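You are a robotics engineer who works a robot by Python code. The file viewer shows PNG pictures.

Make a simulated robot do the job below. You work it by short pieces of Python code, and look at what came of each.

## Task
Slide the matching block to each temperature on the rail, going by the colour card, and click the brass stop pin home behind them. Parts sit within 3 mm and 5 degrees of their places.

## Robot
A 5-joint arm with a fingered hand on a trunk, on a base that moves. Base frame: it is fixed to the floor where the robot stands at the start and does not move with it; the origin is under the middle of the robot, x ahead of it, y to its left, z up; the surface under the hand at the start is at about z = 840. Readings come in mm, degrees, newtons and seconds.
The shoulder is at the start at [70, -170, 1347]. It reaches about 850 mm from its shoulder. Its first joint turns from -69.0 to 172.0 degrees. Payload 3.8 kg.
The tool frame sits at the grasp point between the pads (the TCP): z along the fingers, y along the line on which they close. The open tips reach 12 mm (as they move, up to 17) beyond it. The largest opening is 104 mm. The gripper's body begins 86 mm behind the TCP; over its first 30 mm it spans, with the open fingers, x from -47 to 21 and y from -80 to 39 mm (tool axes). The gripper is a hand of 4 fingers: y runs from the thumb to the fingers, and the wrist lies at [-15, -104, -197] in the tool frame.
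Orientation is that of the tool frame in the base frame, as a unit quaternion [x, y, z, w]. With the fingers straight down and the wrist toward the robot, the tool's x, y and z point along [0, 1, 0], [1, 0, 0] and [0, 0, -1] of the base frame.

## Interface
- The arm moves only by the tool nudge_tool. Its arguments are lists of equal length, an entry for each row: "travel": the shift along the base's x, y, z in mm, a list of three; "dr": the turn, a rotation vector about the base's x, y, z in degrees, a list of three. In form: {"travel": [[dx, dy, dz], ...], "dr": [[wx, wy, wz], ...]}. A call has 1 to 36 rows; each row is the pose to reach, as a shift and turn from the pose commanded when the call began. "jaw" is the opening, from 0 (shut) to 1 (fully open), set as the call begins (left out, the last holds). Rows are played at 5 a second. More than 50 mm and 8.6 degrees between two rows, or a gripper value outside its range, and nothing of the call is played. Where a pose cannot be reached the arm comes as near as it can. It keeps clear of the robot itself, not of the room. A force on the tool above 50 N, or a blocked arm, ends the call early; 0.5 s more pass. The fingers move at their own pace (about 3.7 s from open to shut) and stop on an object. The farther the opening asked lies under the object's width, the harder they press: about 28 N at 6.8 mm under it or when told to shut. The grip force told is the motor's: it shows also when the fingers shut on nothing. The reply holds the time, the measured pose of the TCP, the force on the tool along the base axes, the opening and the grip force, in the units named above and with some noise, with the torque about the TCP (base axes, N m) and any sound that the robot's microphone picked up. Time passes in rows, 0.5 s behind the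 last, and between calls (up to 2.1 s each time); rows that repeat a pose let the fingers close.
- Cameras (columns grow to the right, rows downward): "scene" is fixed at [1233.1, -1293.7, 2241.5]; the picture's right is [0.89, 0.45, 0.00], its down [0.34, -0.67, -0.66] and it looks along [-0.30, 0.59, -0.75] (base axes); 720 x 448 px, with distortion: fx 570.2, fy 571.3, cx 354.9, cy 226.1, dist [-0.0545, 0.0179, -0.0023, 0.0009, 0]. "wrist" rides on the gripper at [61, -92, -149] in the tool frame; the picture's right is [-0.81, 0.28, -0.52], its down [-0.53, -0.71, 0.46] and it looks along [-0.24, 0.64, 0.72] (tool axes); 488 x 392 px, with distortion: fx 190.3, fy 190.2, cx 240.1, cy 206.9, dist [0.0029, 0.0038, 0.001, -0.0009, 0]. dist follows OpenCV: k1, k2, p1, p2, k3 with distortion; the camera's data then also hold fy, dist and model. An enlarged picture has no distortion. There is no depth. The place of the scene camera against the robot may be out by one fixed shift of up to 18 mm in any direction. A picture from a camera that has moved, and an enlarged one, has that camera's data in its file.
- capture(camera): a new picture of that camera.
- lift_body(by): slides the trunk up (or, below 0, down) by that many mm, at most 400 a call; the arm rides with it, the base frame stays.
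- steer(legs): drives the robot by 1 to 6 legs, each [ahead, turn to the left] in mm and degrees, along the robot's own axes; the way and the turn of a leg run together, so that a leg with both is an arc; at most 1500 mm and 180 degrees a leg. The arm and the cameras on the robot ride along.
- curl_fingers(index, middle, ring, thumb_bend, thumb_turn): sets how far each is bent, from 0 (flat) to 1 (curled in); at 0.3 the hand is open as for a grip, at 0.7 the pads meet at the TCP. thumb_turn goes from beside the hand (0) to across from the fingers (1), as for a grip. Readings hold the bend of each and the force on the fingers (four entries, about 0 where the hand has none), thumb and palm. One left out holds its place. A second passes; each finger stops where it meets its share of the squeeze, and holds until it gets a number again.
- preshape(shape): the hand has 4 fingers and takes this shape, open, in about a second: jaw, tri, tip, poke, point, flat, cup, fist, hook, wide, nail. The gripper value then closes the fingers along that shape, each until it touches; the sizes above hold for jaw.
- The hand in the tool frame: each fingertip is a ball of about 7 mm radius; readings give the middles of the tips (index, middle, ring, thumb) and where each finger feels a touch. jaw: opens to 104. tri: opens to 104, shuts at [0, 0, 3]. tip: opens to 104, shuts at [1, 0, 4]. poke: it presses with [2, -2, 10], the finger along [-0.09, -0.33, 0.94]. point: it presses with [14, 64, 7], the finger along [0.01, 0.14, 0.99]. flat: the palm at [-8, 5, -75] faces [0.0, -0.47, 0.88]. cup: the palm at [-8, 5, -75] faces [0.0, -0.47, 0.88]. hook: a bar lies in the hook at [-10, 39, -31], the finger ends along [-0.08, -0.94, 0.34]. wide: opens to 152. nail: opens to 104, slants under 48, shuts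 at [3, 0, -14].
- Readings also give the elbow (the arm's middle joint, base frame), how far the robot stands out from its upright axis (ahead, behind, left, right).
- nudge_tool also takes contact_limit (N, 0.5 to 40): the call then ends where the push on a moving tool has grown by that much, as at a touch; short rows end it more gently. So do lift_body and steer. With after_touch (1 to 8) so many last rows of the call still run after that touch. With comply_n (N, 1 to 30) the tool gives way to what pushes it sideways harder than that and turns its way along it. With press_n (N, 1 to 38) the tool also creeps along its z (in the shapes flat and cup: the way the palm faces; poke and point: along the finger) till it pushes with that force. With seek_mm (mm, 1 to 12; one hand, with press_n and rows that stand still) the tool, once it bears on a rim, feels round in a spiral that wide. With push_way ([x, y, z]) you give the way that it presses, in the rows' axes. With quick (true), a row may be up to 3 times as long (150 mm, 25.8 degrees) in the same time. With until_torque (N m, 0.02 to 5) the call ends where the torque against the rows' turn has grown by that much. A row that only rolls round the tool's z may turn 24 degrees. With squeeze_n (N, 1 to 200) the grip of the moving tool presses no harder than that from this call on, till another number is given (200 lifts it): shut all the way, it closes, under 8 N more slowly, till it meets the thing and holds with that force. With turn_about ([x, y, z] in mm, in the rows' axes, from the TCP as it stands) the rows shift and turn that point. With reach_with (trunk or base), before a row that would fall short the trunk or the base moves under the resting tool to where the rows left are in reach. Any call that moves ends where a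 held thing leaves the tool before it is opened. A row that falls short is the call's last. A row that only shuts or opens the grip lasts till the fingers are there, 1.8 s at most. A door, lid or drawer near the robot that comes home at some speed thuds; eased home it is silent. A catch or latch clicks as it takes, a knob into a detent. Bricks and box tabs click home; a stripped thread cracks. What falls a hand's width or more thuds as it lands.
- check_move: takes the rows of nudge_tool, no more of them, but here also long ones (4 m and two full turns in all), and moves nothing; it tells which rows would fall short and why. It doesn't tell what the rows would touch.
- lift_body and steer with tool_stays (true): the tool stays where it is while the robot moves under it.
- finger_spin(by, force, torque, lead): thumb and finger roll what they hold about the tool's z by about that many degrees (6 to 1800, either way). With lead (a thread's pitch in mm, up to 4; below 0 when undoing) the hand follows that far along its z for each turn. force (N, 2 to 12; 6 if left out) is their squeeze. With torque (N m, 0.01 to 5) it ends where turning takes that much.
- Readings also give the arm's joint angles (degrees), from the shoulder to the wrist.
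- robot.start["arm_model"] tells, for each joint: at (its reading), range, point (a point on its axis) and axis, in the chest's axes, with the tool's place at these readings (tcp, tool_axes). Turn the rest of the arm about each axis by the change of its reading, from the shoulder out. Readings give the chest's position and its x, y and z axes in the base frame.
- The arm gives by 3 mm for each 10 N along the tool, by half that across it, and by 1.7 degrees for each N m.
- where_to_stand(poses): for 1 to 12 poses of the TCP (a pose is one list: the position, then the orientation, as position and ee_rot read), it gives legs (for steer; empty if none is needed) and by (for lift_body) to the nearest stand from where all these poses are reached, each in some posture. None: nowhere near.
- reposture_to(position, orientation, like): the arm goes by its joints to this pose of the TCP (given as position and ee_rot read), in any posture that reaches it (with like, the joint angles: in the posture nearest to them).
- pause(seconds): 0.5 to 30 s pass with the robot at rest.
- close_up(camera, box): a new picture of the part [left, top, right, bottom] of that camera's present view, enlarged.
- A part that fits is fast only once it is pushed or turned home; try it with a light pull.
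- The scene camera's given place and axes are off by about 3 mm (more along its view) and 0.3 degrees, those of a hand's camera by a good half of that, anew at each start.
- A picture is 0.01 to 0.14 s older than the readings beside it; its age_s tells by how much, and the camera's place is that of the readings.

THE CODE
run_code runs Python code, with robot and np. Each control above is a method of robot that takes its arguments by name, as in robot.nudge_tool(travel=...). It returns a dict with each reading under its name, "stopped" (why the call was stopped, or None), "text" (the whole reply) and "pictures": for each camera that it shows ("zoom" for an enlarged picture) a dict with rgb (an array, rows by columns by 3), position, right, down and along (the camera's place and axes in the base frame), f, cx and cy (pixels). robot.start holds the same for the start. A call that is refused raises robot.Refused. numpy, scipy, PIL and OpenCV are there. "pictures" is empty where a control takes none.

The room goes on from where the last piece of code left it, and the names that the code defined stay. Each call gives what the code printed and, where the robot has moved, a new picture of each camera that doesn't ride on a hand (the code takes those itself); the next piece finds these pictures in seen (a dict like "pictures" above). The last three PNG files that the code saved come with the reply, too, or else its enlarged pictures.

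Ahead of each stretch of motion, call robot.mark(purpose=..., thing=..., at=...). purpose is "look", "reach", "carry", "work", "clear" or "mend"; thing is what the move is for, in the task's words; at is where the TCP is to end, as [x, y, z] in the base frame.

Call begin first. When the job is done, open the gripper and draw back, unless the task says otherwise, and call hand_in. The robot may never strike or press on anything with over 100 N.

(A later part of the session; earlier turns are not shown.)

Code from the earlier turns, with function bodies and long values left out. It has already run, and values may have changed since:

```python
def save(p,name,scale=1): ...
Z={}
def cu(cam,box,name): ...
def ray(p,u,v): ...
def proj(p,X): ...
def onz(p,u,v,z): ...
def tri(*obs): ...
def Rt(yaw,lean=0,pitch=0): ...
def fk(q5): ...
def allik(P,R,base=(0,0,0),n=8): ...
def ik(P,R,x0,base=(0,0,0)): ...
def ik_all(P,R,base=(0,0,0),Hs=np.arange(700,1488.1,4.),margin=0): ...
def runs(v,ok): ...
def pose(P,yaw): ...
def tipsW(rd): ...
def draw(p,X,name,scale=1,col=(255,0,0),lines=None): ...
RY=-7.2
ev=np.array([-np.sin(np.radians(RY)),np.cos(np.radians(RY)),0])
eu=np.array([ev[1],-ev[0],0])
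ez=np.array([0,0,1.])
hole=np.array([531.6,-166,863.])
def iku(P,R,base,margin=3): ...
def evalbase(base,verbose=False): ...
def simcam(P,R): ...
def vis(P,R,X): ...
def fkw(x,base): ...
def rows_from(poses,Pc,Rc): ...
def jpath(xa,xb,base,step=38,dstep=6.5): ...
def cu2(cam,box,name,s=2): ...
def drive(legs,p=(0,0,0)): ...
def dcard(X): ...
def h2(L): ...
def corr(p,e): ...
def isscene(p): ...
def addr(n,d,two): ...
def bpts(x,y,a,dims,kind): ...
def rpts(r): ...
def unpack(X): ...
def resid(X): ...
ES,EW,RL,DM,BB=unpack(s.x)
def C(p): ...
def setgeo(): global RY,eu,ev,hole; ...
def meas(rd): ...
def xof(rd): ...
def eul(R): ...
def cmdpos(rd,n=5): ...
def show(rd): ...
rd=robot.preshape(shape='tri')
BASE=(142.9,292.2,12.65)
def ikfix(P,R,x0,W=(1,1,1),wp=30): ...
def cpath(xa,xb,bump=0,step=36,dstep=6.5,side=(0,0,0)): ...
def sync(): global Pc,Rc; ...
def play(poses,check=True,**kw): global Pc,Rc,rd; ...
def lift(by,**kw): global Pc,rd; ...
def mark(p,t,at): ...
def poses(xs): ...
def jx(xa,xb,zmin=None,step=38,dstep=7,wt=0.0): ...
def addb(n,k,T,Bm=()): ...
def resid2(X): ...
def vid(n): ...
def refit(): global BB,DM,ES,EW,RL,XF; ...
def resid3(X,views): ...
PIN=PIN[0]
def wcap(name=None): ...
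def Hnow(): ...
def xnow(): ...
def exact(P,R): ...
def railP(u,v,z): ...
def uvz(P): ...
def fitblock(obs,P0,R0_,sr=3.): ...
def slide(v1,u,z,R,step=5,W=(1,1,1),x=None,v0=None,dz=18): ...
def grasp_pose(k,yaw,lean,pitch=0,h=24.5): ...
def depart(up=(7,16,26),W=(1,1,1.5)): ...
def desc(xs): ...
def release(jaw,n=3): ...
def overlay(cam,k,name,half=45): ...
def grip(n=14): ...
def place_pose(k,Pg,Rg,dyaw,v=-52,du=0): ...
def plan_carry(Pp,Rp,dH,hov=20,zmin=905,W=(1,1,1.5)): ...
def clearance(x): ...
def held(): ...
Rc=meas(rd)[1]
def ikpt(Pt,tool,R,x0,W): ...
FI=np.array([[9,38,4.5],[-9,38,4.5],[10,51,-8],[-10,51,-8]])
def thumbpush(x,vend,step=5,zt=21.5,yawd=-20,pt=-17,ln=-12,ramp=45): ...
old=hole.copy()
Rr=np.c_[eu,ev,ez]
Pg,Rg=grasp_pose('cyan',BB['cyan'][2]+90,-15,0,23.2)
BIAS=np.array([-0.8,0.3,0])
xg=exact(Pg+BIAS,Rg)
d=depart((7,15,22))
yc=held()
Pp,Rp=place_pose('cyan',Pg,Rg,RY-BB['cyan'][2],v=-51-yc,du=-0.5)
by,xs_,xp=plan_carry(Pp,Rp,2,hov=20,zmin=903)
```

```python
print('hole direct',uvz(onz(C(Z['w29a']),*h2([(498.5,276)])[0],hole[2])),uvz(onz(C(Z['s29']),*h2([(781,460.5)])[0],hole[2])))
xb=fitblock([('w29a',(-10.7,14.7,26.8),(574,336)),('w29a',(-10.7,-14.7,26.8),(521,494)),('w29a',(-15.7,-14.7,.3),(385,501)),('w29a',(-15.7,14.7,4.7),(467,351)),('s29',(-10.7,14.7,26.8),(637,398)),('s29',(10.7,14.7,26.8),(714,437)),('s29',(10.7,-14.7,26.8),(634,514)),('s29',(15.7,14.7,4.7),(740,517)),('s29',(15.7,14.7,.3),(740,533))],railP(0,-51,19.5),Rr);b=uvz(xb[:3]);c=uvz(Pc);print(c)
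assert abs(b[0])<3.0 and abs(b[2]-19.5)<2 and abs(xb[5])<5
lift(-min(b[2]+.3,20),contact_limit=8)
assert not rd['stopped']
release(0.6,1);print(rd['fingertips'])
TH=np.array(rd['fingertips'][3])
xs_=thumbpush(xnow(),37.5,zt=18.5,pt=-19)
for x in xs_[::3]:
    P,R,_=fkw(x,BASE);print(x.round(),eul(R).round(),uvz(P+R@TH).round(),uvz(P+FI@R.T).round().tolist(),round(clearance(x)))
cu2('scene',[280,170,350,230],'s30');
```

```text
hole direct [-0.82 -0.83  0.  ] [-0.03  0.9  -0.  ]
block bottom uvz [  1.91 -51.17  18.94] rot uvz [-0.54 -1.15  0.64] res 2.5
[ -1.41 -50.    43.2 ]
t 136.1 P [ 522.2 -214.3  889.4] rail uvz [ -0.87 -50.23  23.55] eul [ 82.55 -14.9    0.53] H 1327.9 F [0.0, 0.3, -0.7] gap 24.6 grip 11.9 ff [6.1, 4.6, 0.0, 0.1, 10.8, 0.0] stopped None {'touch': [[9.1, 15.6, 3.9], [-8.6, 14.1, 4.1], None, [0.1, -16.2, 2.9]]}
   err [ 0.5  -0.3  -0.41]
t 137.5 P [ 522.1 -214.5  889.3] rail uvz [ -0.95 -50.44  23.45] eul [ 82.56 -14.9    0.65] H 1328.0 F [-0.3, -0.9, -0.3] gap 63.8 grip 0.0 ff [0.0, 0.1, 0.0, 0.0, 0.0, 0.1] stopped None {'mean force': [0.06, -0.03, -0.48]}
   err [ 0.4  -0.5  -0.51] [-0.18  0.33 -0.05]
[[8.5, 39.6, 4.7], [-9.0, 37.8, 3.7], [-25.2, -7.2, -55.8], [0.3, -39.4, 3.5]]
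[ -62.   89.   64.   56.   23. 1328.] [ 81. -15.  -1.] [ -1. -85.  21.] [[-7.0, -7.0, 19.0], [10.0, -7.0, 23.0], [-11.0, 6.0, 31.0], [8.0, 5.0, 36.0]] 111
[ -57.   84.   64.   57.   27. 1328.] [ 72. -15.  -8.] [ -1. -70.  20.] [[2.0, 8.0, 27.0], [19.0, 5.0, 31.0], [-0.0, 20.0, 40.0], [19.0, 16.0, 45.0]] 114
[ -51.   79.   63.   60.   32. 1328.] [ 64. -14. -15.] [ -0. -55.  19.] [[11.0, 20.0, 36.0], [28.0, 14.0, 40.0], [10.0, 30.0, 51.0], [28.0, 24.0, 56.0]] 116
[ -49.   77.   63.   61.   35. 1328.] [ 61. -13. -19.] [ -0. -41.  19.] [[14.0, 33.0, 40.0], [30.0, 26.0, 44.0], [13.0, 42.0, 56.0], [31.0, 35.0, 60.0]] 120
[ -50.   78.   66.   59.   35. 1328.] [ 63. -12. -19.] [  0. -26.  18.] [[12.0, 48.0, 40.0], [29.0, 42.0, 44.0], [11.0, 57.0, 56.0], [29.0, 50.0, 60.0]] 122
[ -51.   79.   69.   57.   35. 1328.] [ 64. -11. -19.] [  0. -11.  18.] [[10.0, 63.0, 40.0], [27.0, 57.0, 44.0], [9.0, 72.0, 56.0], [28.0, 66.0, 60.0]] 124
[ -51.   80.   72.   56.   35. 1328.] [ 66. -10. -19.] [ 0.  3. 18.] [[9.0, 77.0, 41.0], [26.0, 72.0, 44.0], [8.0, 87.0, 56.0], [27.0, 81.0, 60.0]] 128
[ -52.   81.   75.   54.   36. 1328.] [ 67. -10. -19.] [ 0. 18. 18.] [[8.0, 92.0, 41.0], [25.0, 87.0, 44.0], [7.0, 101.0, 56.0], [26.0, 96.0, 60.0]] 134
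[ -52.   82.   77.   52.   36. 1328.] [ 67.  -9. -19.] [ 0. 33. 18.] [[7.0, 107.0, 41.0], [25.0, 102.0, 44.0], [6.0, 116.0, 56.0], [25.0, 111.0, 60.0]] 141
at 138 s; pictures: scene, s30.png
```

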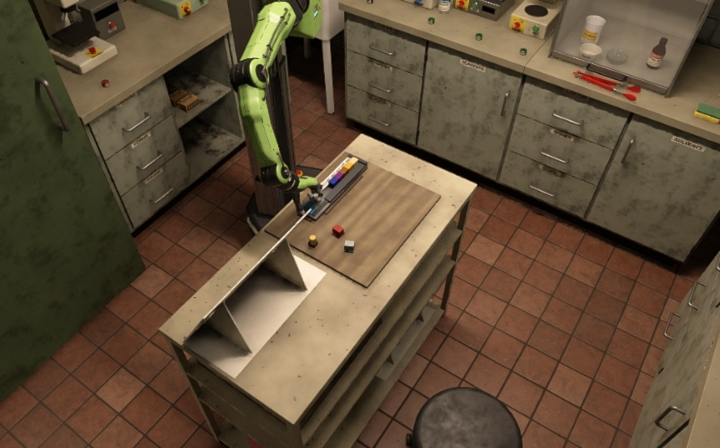

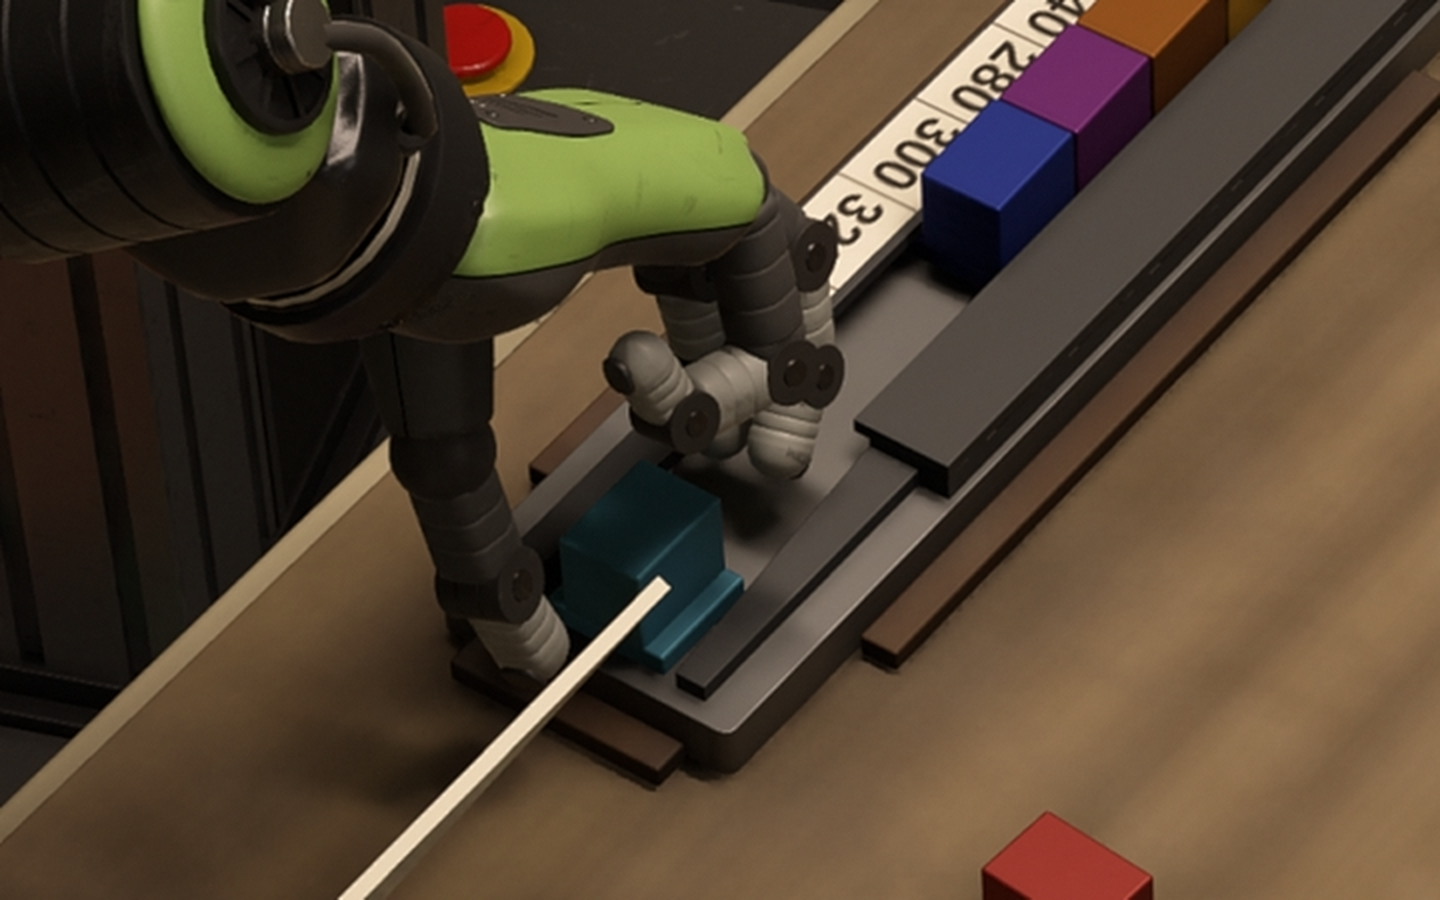

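```python
mark('work','light blue block',poses(xs_)[-1][0])
play(poses(xs_),contact_limit=8);print(uvz(tipsW(rd)))
wcap('w31')
cu2('scene',[295,148,380,215],'s31');
```

```text
t 143.2 P [546.9 -95.3 897.9] rail uvz [ 8.26 70.96 32.05] eul [ 67.43  -9.37 -18.22] H 1327.8 F [0.2, -2.6, 0.5] gap 63.4 grip 0.1 ff [0.0, 0.1, 0.1, 0.1, 2.7, 0.1] stopped None {'touch': [None, None, None, [1.0, -36.3, 4.4]]}
   err [ 0.76 -2.19 -2.25] [-0.51  0.08 -0.15]
[[  8.68 111.08  39.18]
 [ 25.22 104.76  41.71]
 [ 17.94  43.18  86.23]
 [  1.93  32.05  16.02]]
at 143 s; pictures: scene, w31.png, s31.png
```

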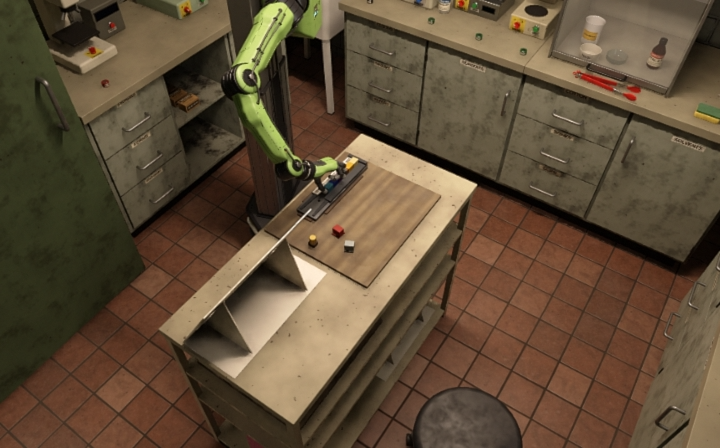

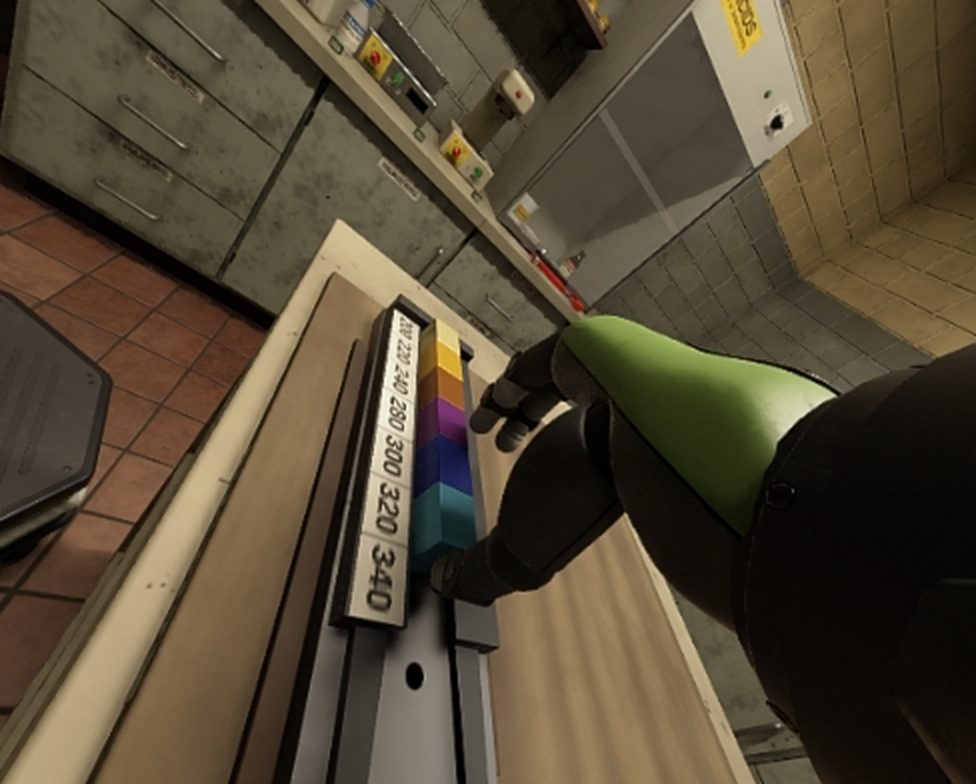

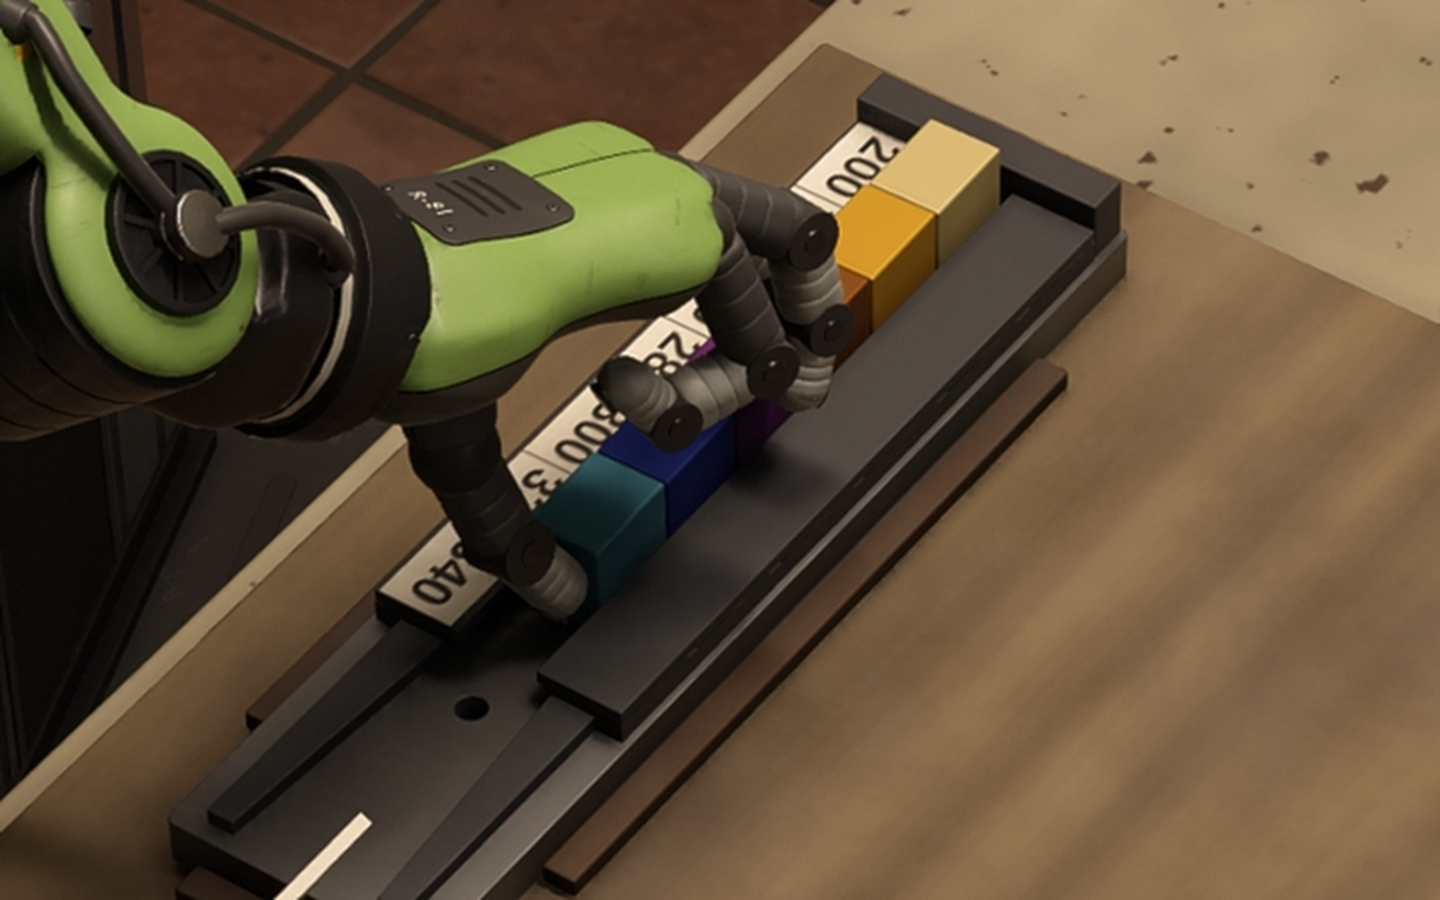

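```python
print('straw',uvz([onz(C(Z['s31']),*uv,hole[2]+26.8) for uv in h2([(931,119),(1000,150)])]))
Pg,Rg=grasp_pose('grey',BB['grey'][2]+90,-15,0,23.2);xg=exact(Pg+[-0.8,0,0],Rg);print(xg,clearance(xg))
def depart2(offs):
    x=xnow();x[5]=Hnow();out=[]
    for dv,dz in offs:
        x=ikfix(Pc+ev*dv+ez*dz,Rc,x,(1,1,1));out.append(x)
    return out
d=depart2([(-7,4),(-14,13),(-20,26)]);xs_=d+jx(d[-1],xg,zmin=925);desc(xs_)
Rb=BB['red'];print('red in tool',Rt(BB['grey'][2]+90).T@(np.r_[Rb[:2],Pg[2]]-Pg))
assert min(clearance(x) for x in xs_)>30
mark('reach','grey block',Pg)
play(poses(xs_),jaw=0.41);print(rd['fingertips'])
overlay('wrist','grey','w32a',45)
cu2('scene',[305,148,380,210],'s32');
```

```text
straw [[-11.4  219.73  26.8 ]
 [ 10.17 219.94  26.8 ]]
[ -52.85  102.77   58.78   23.41   88.24 1206.17] 54.68274833917401
[([7.0, 66.0, 38.0], [68.0, -9.0, -19.0], 138), ([7.0, 59.0, 47.0], [69.0, -8.0, -20.0], 129), ([7.0, 53.0, 60.0], [70.0, -7.0, -22.0], 121), ([18.0, 44.0, 61.0], [68.0, -6.0, -19.0], 117), ([33.0, 32.0, 62.0], [65.0, -5.0, -16.0], 113), ([51.0, 17.0, 65.0], [61.0, -4.0, -12.0], 108), ([72.0, 1.0, 69.0], [56.0, -4.0, -9.0], 103), ([93.0, -17.0, 76.0], [51.0, -5.0, -5.0], 99), ([114.0, -35.0, 84.0], [45.0, -6.0, -2.0], 95), ([135.0, -52.0, 94.0], [39.0, -8.0, -0.0], 87), ([153.0, -68.0, 105.0], [33.0, -10.0, 1.0], 80), ([170.0, -82.0, 115.0], [27.0, -12.0, 1.0], 74), ([183.0, -94.0, 125.0], [23.0, -14.0, 1.0], 69), ([193.0, -102.0, 132.0], [20.0, -15.0, 0.0], 66)]
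red in tool [ 55.06 -43.55   0.  ]
t 146.5 P [ 708.8 -291.5  998.3] rail uvz [ 194.13 -102.71  132.45] eul [ 19.33 -14.86   0.31] H 1328.8 F [0.2, -0.4, -0.7] gap 42.3 grip 0.1 ff [0.0, 0.1, 0.0, 0.0, 0.0, 0.0] stopped None {}
   err [ 1.36 -0.97  0.32] [ 0.03  0.33 -0.32]
[[8.5, 28.3, 4.6], [-9.4, 29.6, 3.8], [-24.7, -7.1, -55.8], [0.2, -29.3, 3.1]]
at 147 s; pictures: scene, w32a.png, s32.png
```

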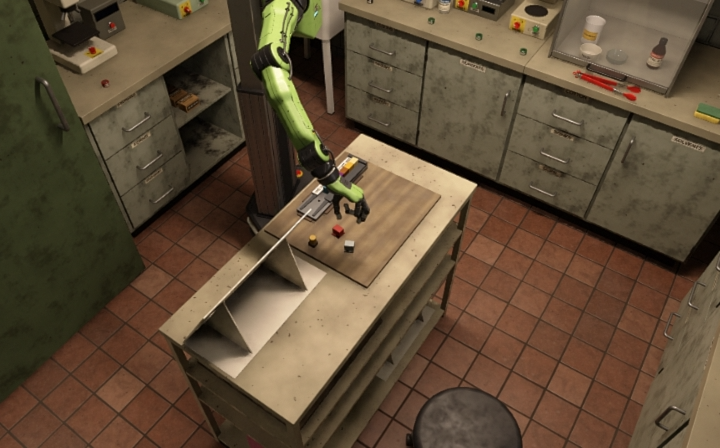

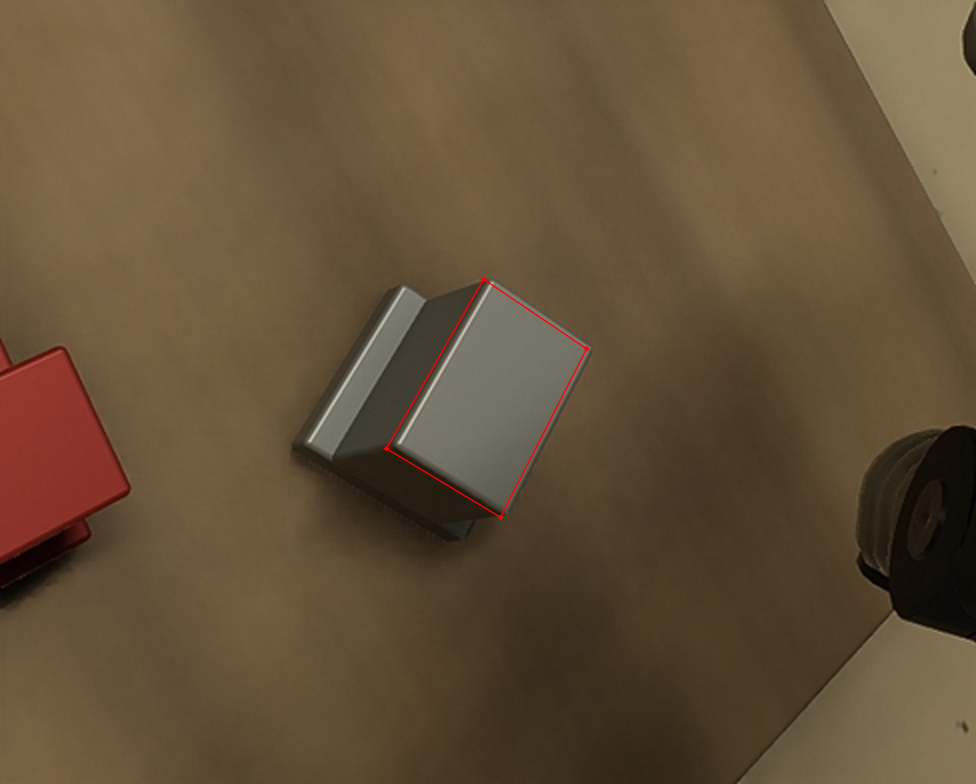

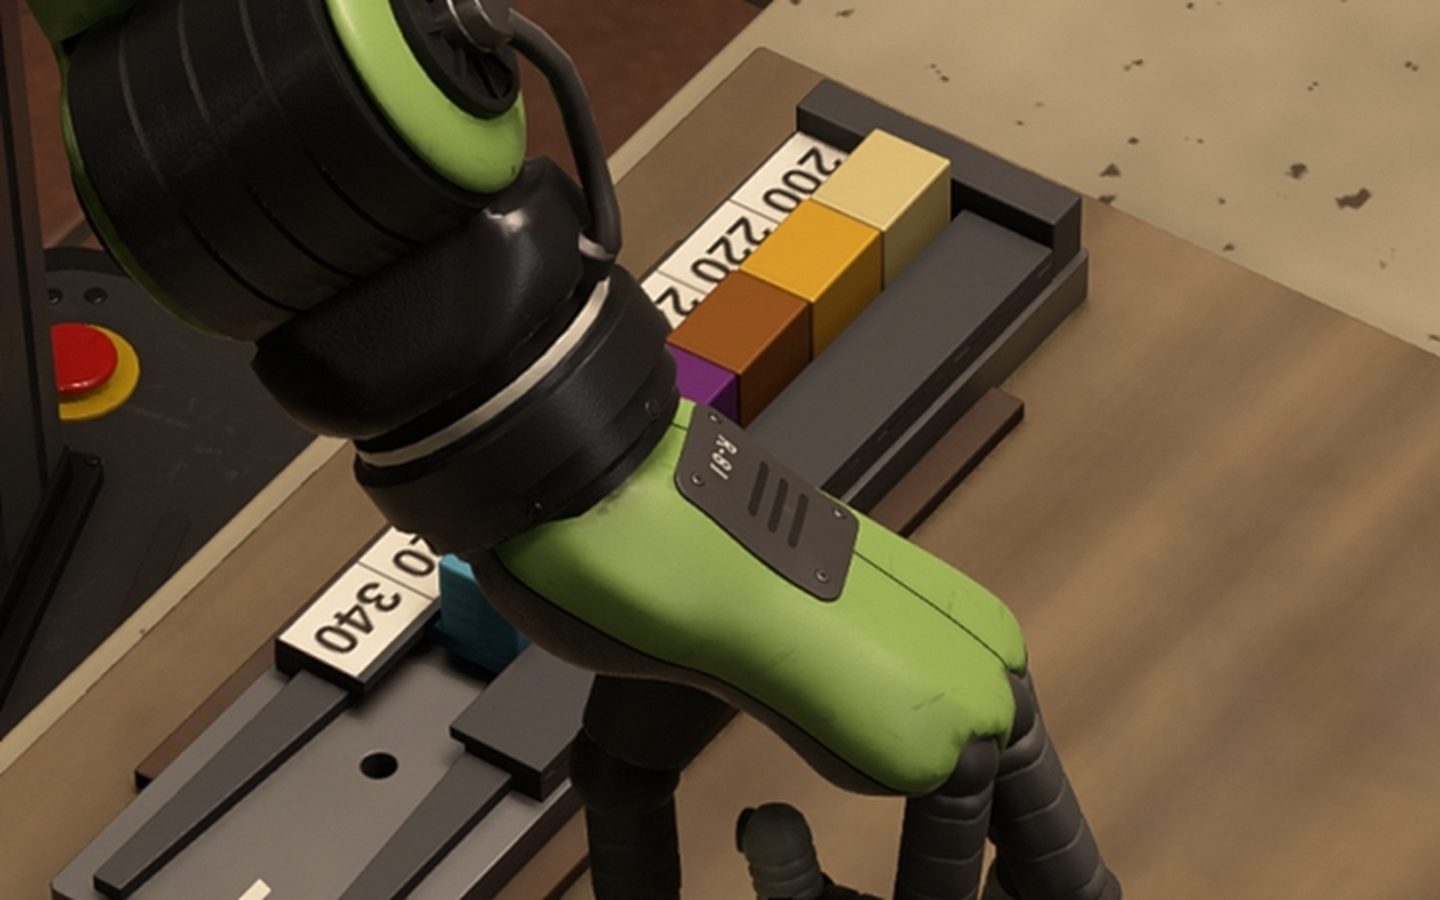

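```python
lift(Pg[2]-Pc[2])
assert not rd['stopped']
grip(12);yc=held();print(yc)
cu2('wrist',[180,190,300,300],'w33a')
Pp,Rp=place_pose('grey',Pg,Rg,RY-BB['grey'][2],v=-51-yc,du=-1.7)
by,xs_,xp=plan_carry(Pp,Rp,2,hov=20,zmin=903)
assert by>35 and min(clearance(x) for x in xs_)>25
mark('carry','grey block',Pp)
lift(by);held();play(poses(xs_));print(rd['fingertips'])
cu2('wrist',[150,170,300,300],'w34a')
cu2('scene',[280,170,350,230],'s34');
```

```text
t 148.5 P [ 707.8 -291.   877.6] rail uvz [ 193.07 -102.34   11.75] eul [ 19.41 -14.96   0.25] H 1207.2 F [-0.4, 1.1, 0.7] gap 42.3 grip 0.0 ff [0.0, 0.0, 0.1, 0.1, 0.0, 0.1] stopped None {}
   err [ 0.36 -0.47  1.85]
t 150.0 P [ 707.5 -290.8  876.8] rail uvz [ 192.75 -102.18   10.95] eul [ 19.33 -14.86   0.31] H 1207.1 F [0.3, 0.1, -0.8] gap 25.6 grip 12.0 ff [5.5, 4.9, 0.0, 0.1, 10.0, 0.0] stopped None {'mean force': [0.14, -0.29, -0.18], 'touch': [[8.6, 14.9, 4.4], [-9.4, 15.0, 4.2], None, [-1.2, -15.5, 2.8]]}
   err [ 0.06 -0.27  1.05] [ 0.03  0.33 -0.32]
[[8.8, 18.8, 4.2], [-9.0, 19.9, 4.4], [-25.1, -7.0, -60.6], [0.1, -21.1, 3.6]]
-0.875
exact [ -62.95   89.31   63.43   56.22   21.62 1326.29]
[ -62.99   89.21   63.83   55.35   21.42 1328.29] [ 82.55 -15.21   0.42] 110.25496150327498
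lift 142.11896044288937
[([184.0, -99.0, 145.0], [23.0, -15.0, 1.0], 69), ([173.0, -95.0, 137.0], [27.0, -15.0, 2.0], 69), ([159.0, -90.0, 126.0], [33.0, -14.0, 2.0], 71), ([143.0, -84.0, 115.0], [39.0, -14.0, 3.0], 75), ([125.0, -79.0, 103.0], [46.0, -14.0, 3.0], 79), ([105.0, -73.0, 91.0], [52.0, -14.0, 3.0], 84), ([85.0, -67.0, 79.0], [59.0, -14.0, 3.0], 89), ([65.0, -62.0, 69.0], [65.0, -14.0, 3.0], 95), ([45.0, -58.0, 60.0], [71.0, -14.0, 2.0], 101), ([26.0, -54.0, 53.0], [76.0, -15.0, 1.0], 107), ([10.0, -52.0, 47.0], [80.0, -15.0, 1.0], 113), ([-3.0, -50.0, 43.0], [83.0, -15.0, 0.0], 117)]
t 152.2 P [ 708.5 -291.2 1016.7] rail uvz [ 193.79 -102.45  150.85] eul [ 19.5  -14.61   0.37] H 1346.9 F [0.0, 0.4, -1.9] gap 25.1 grip 11.9 ff [5.3, 5.1, 0.0, 0.0, 10.0, 0.0] stopped None {'touch': [[8.5, 15.5, 3.9], [-8.5, 15.2, 3.7], None, [0.0, -14.7, 3.3]]}
   err [ 1.06 -0.67 -1.17]
t 155.0 P [ 522.2 -215.4  908.4] rail uvz [ -0.73 -51.32  42.55] eul [ 82.4  -14.99   0.27] H 1345.9 F [0.5, 0.3, -2.2] gap 25.1 grip 12.3 ff [5.2, 5.0, 0.0, 0.0, 10.1, 0.1] stopped None {'touch': [[10.0, 15.0, 3.7], [-9.2, 14.4, 4.5], None, [0.5, -14.3, 2.1]]}
   err [ 1.7  -1.43 -0.65] [ 0.17  0.19 -0.11]
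[[8.8, 18.8, 4.2], [-8.4, 19.0, 4.5], [-25.1, -5.1, -66.1], [0.1, -21.1, 3.6]]
at 155 s; pictures: scene, w33a.png, w34a.png, s34.png
```

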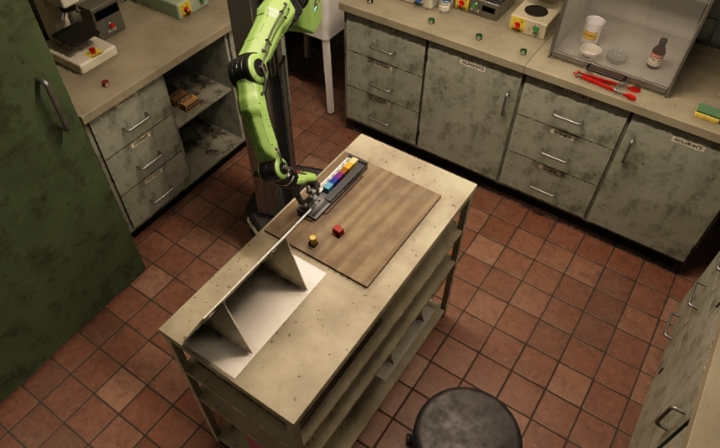

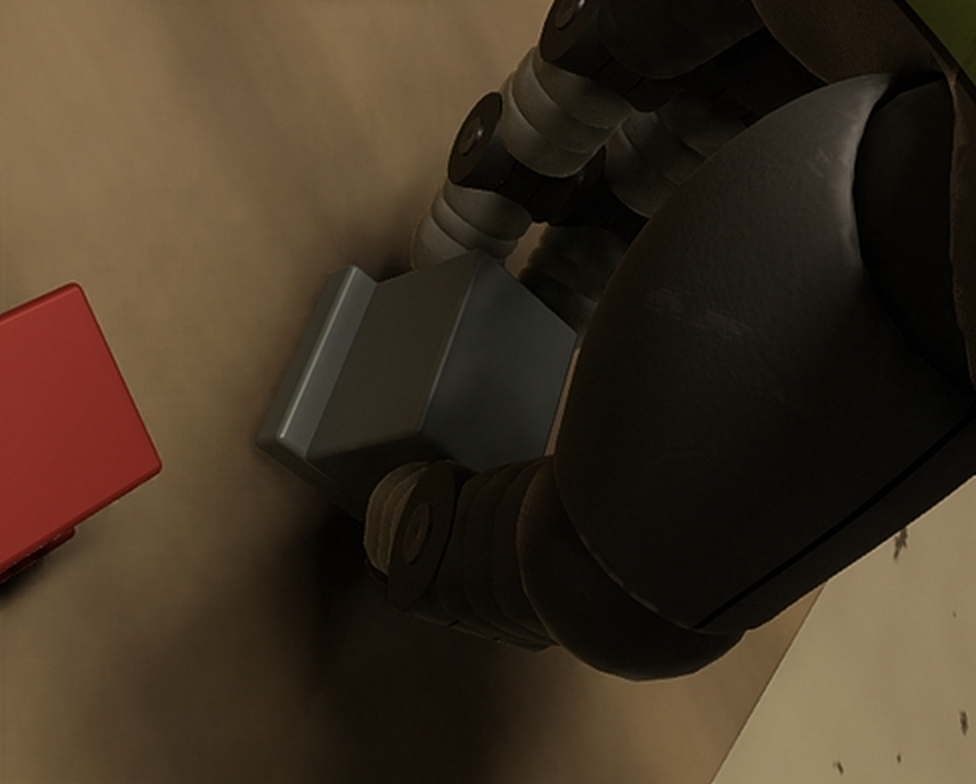

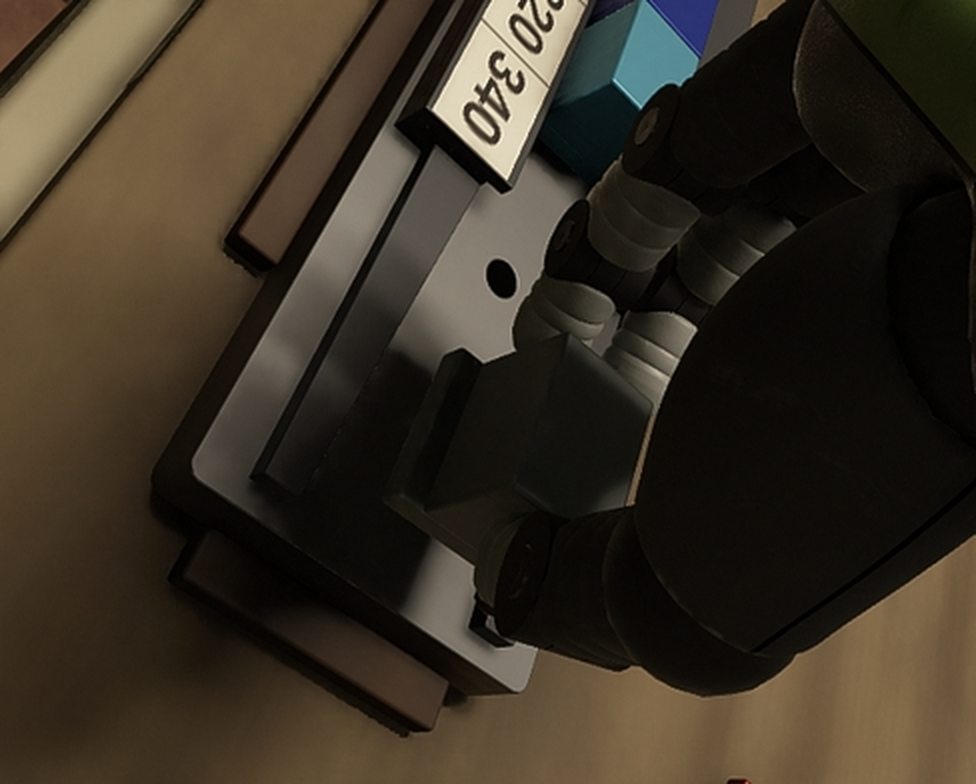

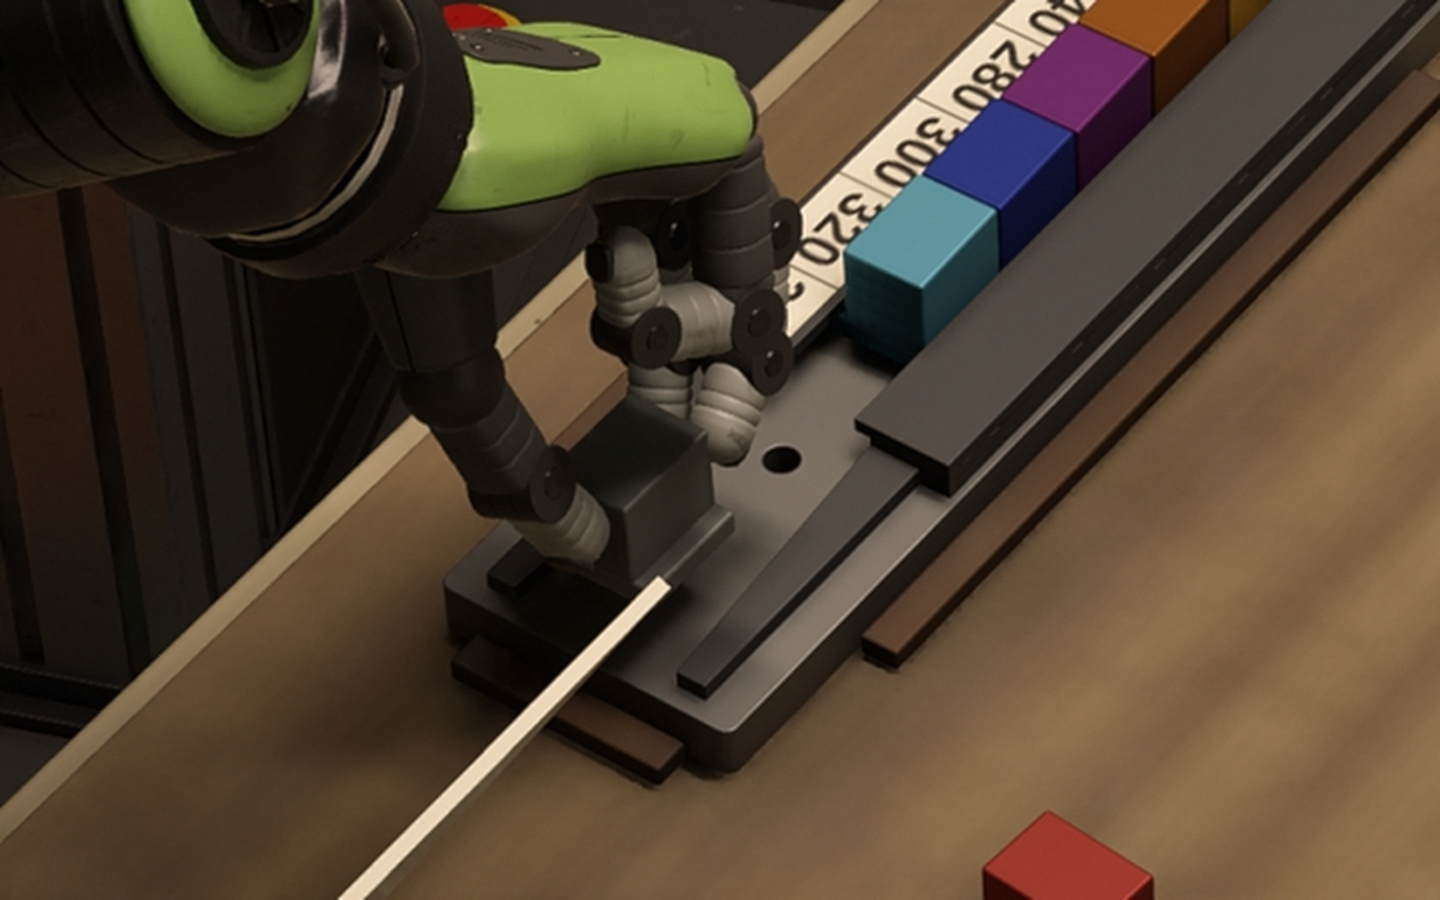

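```python
xb=fitblock([('w34a',(-10.7,14.7,26.8),(567,332)),('w34a',(10.7,14.7,26.8),(653,403)),('w34a',(-15.7,-14.7,.3),(383,499)),('w34a',(-15.7,14.7,4.7),(464,348)),('s34',(-10.7,14.7,26.8),(631,393)),('s34',(10.7,14.7,26.8),(706,431)),('s34',(10.7,-14.7,26.8),(624,507)),('s34',(15.7,14.7,4.7),(733,513)),('s34',(15.7,14.7,.3),(733,529))],railP(0,-51,19.5),Rr);b=uvz(xb[:3]);c=uvz(Pc);print(c)
assert abs(b[0])<3.0 and abs(b[2]-19.5)<2 and abs(xb[5])<5
lift(-min(b[2]+.3,20),contact_limit=8)
assert not rd['stopped']
release(0.6,1);print(rd['fingertips'])
TH=np.array(rd['fingertips'][3])
xs_=thumbpush(xnow(),12.5,zt=19,pt=-19)
mark('work','grey block',poses(xs_)[-1][0])
play(poses(xs_),contact_limit=10);print(uvz(tipsW(rd)))
cu2('wrist',[130,130,290,330],'w35')
cu2('scene',[295,148,380,215],'s35');
```

```text
block bottom uvz [ -0.35 -50.76  17.76] rot uvz [-1.19 -3.08 -0.15] res 2.9
[ -2.61 -50.12  43.2 ]
t 156.8 P [ 521.3 -214.1  891.5] rail uvz [ -1.79 -50.15  25.65] eul [ 82.43 -14.9    0.52] H 1330.2 F [0.0, -0.3, -1.3] gap 24.8 grip 12.1 ff [5.4, 4.8, 0.1, 0.0, 10.2, 0.0] stopped None {'touch': [[9.5, 15.2, 4.2], [-9.4, 14.4, 4.0], None, [0.9, -14.4, 2.6]]}
   err [ 0.8  -0.13  0.51]
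t 158.2 P [ 521.3 -214.   891.9] rail uvz [ -1.81 -50.05  26.05] eul [ 82.43 -14.9    0.52] H 1330.2 F [0.5, 0.0, -0.3] gap 62.6 grip 0.0 ff [0.0, 0.1, 0.0, 0.0, 0.0, 0.0] stopped None {'mean force': [0.01, 0.21, -0.41]}
   err [ 0.8  -0.03  0.91] [-0.05  0.32 -0.15]
[[8.9, 37.9, 4.2], [-8.9, 38.5, 3.7], [-24.8, -6.6, -55.7], [-0.3, -39.2, 3.2]]
t 162.9 P [ 543.9 -120.7  900.9] rail uvz [ 8.57 45.39 35.05] eul [ 65.77 -10.39 -18.53] H 1329.8 F [-1.6, -3.2, 0.5] gap 64.3 grip 0.1 ff [0.0, 0.0, 0.0, 0.0, 3.8, 0.0] stopped None {'touch': [None, None, None, [0.8, -38.1, 3.4]]}
   err [ 0.8  -2.68  0.7 ] [-0.27  0.03 -0.12]
[[ 9.58 84.02 41.38]
 [26.34 79.38 45.24]
 [16.23 18.04 89.41]
 [ 1.42  6.25 19.51]]
at 163 s; pictures: scene, w35.png, s35.png
```

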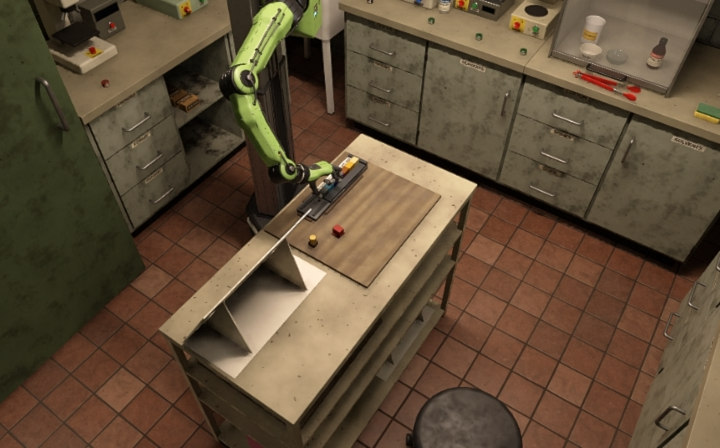

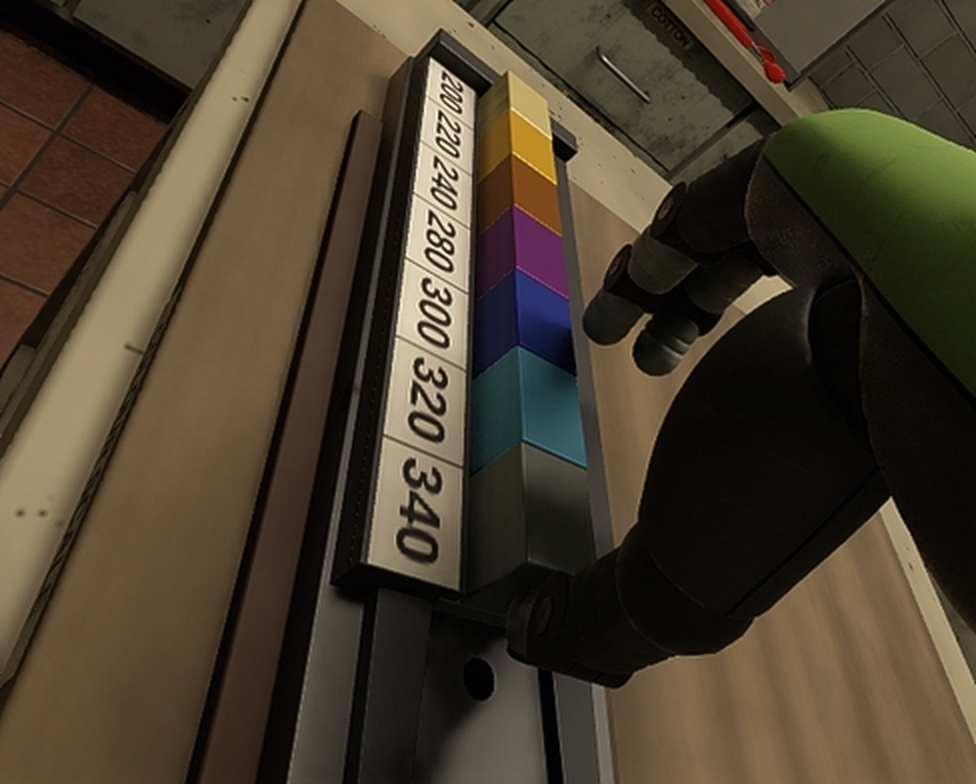

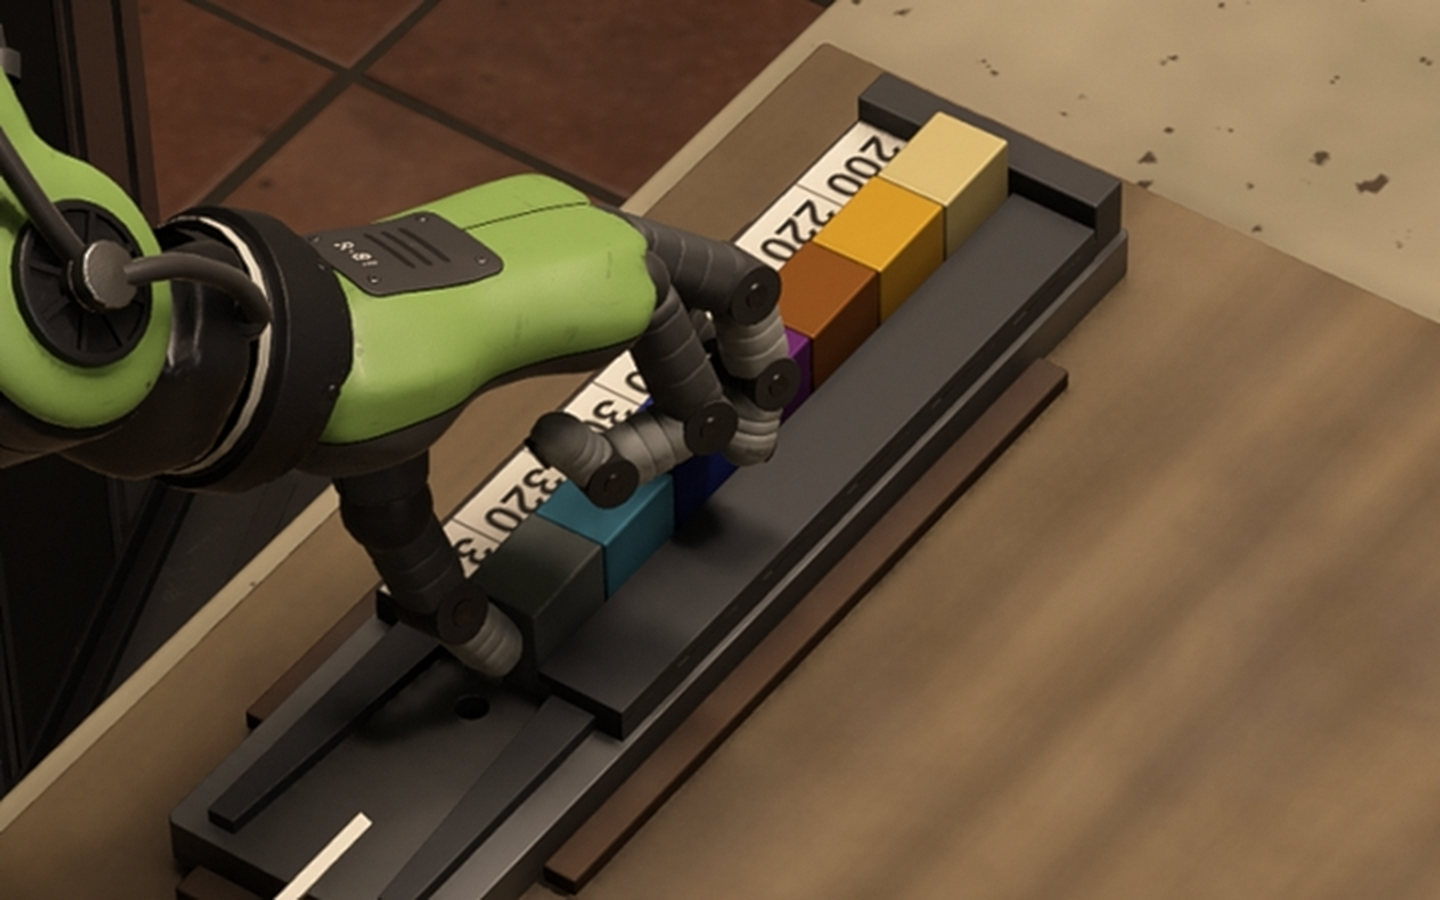

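```python
c=C(Z['s35'])
print('straw',uvz([onz(c,*uv,hole[2]+26.8) for uv in h2([(939,112),(1008,143)])]),'grey front',uvz([onz(c,*uv,hole[2]+26.8) for uv in h2([(532,512),(603,546)])]))
print('stop',uvz([onz(c,*uv,hole[2]+18.8) for uv in h2([(859,97),(1096,206)])]),'hole',uvz(onz(c,*h2([(472,707)])[0],hole[2])))
cu2('scene',[340,150,376,178],'s36a');cu2('wrist',[170,220,260,315],'w36');
print(PIN)
for yaw in(-25,-15,-7.4,5,20,40,60,82):
  for ln in (0,-8):
    a=iku(np.r_[PIN[:2],882],Rt(yaw,ln),BASE,1);b=iku(railP(0,1,30),Rt(yaw,ln),BASE,1)
    print(yaw,ln,None if a is None else (a.round(),[round(clearance(a+np.r_[0,0,0,0,0,h])) for h in(0,40,80,120)]),None if b is None else b.round())
```

```text
straw [[-11.21 223.16  26.8 ]
 [ 10.38 223.36  26.8 ]] grey front [[-11.42  43.61  26.8 ]
 [ 10.15  43.89  26.8 ]]
stop [[-36.95 223.54  18.8 ]
 [ 37.91 223.51  18.8 ]] hole [-0.05  1.24 -0.  ]
[ 599.54 -327.99  884.7 ]
-25 0 (array([ -60.,   91.,   66.,    3.,  123., 1312.]), [17, 10, 6, 10]) [ -52.   72.   99.  -32.  102. 1402.]
-25 -8 None [ -60.   85.  107.  -44.  113. 1374.]
-15 0 (array([ -56.,   89.,   62.,   12.,  112., 1304.]), [17, 13, 9, 12]) [ -50.   69.   94.  -22.   91. 1413.]
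-15 -8 (array([ -59.,   91.,   67.,    1.,  110., 1314.]), [29, 25, 20, 18]) [ -51.   72.  101.  -34.   89. 1399.]
-7.4 0 (array([ -54.,   88.,   58.,   20.,  105., 1295.]), [13, 13, 13, 14]) [ -50.   70.   92.  -14.   85. 1415.]
-7.4 -8 (array([ -56.,   89.,   65.,    7.,  101., 1310.]), [28, 25, 23, 22]) [ -49.   68.   97.  -26.   79. 1411.]
5 0 (array([ -53.,   89.,   52.,   33.,   95., 1273.]), [7, 15, 16, 18]) [ -52.   72.   88.   -3.   78. 1410.]
5 -8 (array([ -53.,   88.,   59.,   20.,   89., 1299.]), [22, 26, 28, 28]) [ -49.   69.   92.  -14.   70. 1416.]
20 0 (array([ -53.,   92.,   44.,   51.,   86., 1232.]), [-5, 9, 17, 24]) [ -54.   77.   84.   11.   71. 1397.]
20 -8 (array([ -52.,   89.,   52.,   36.,   78., 1273.]), [11, 24, 29, 30]) [ -52.   72.   88.    0.   62. 1410.]
40 0 (array([-51., 107.,   4., 103.,  85., 980.]), [-19, -4, 14, 27]) [ -58.   84.   79.   27.   61. 1373.]
40 -8 (array([ -53.,   93.,   41.,   59.,   67., 1214.]), [-4, 11, 25, 32]) [ -56.   79.   83.   18.   52. 1391.]
60 0 None [ -62.   92.   74.   43.   51. 1347.]
60 -8 None [ -60.   86.   78.   34.   42. 1366.]
82 0 None None
82 -8 None None
at 163 s; pictures: s36a.png, w36.png
```

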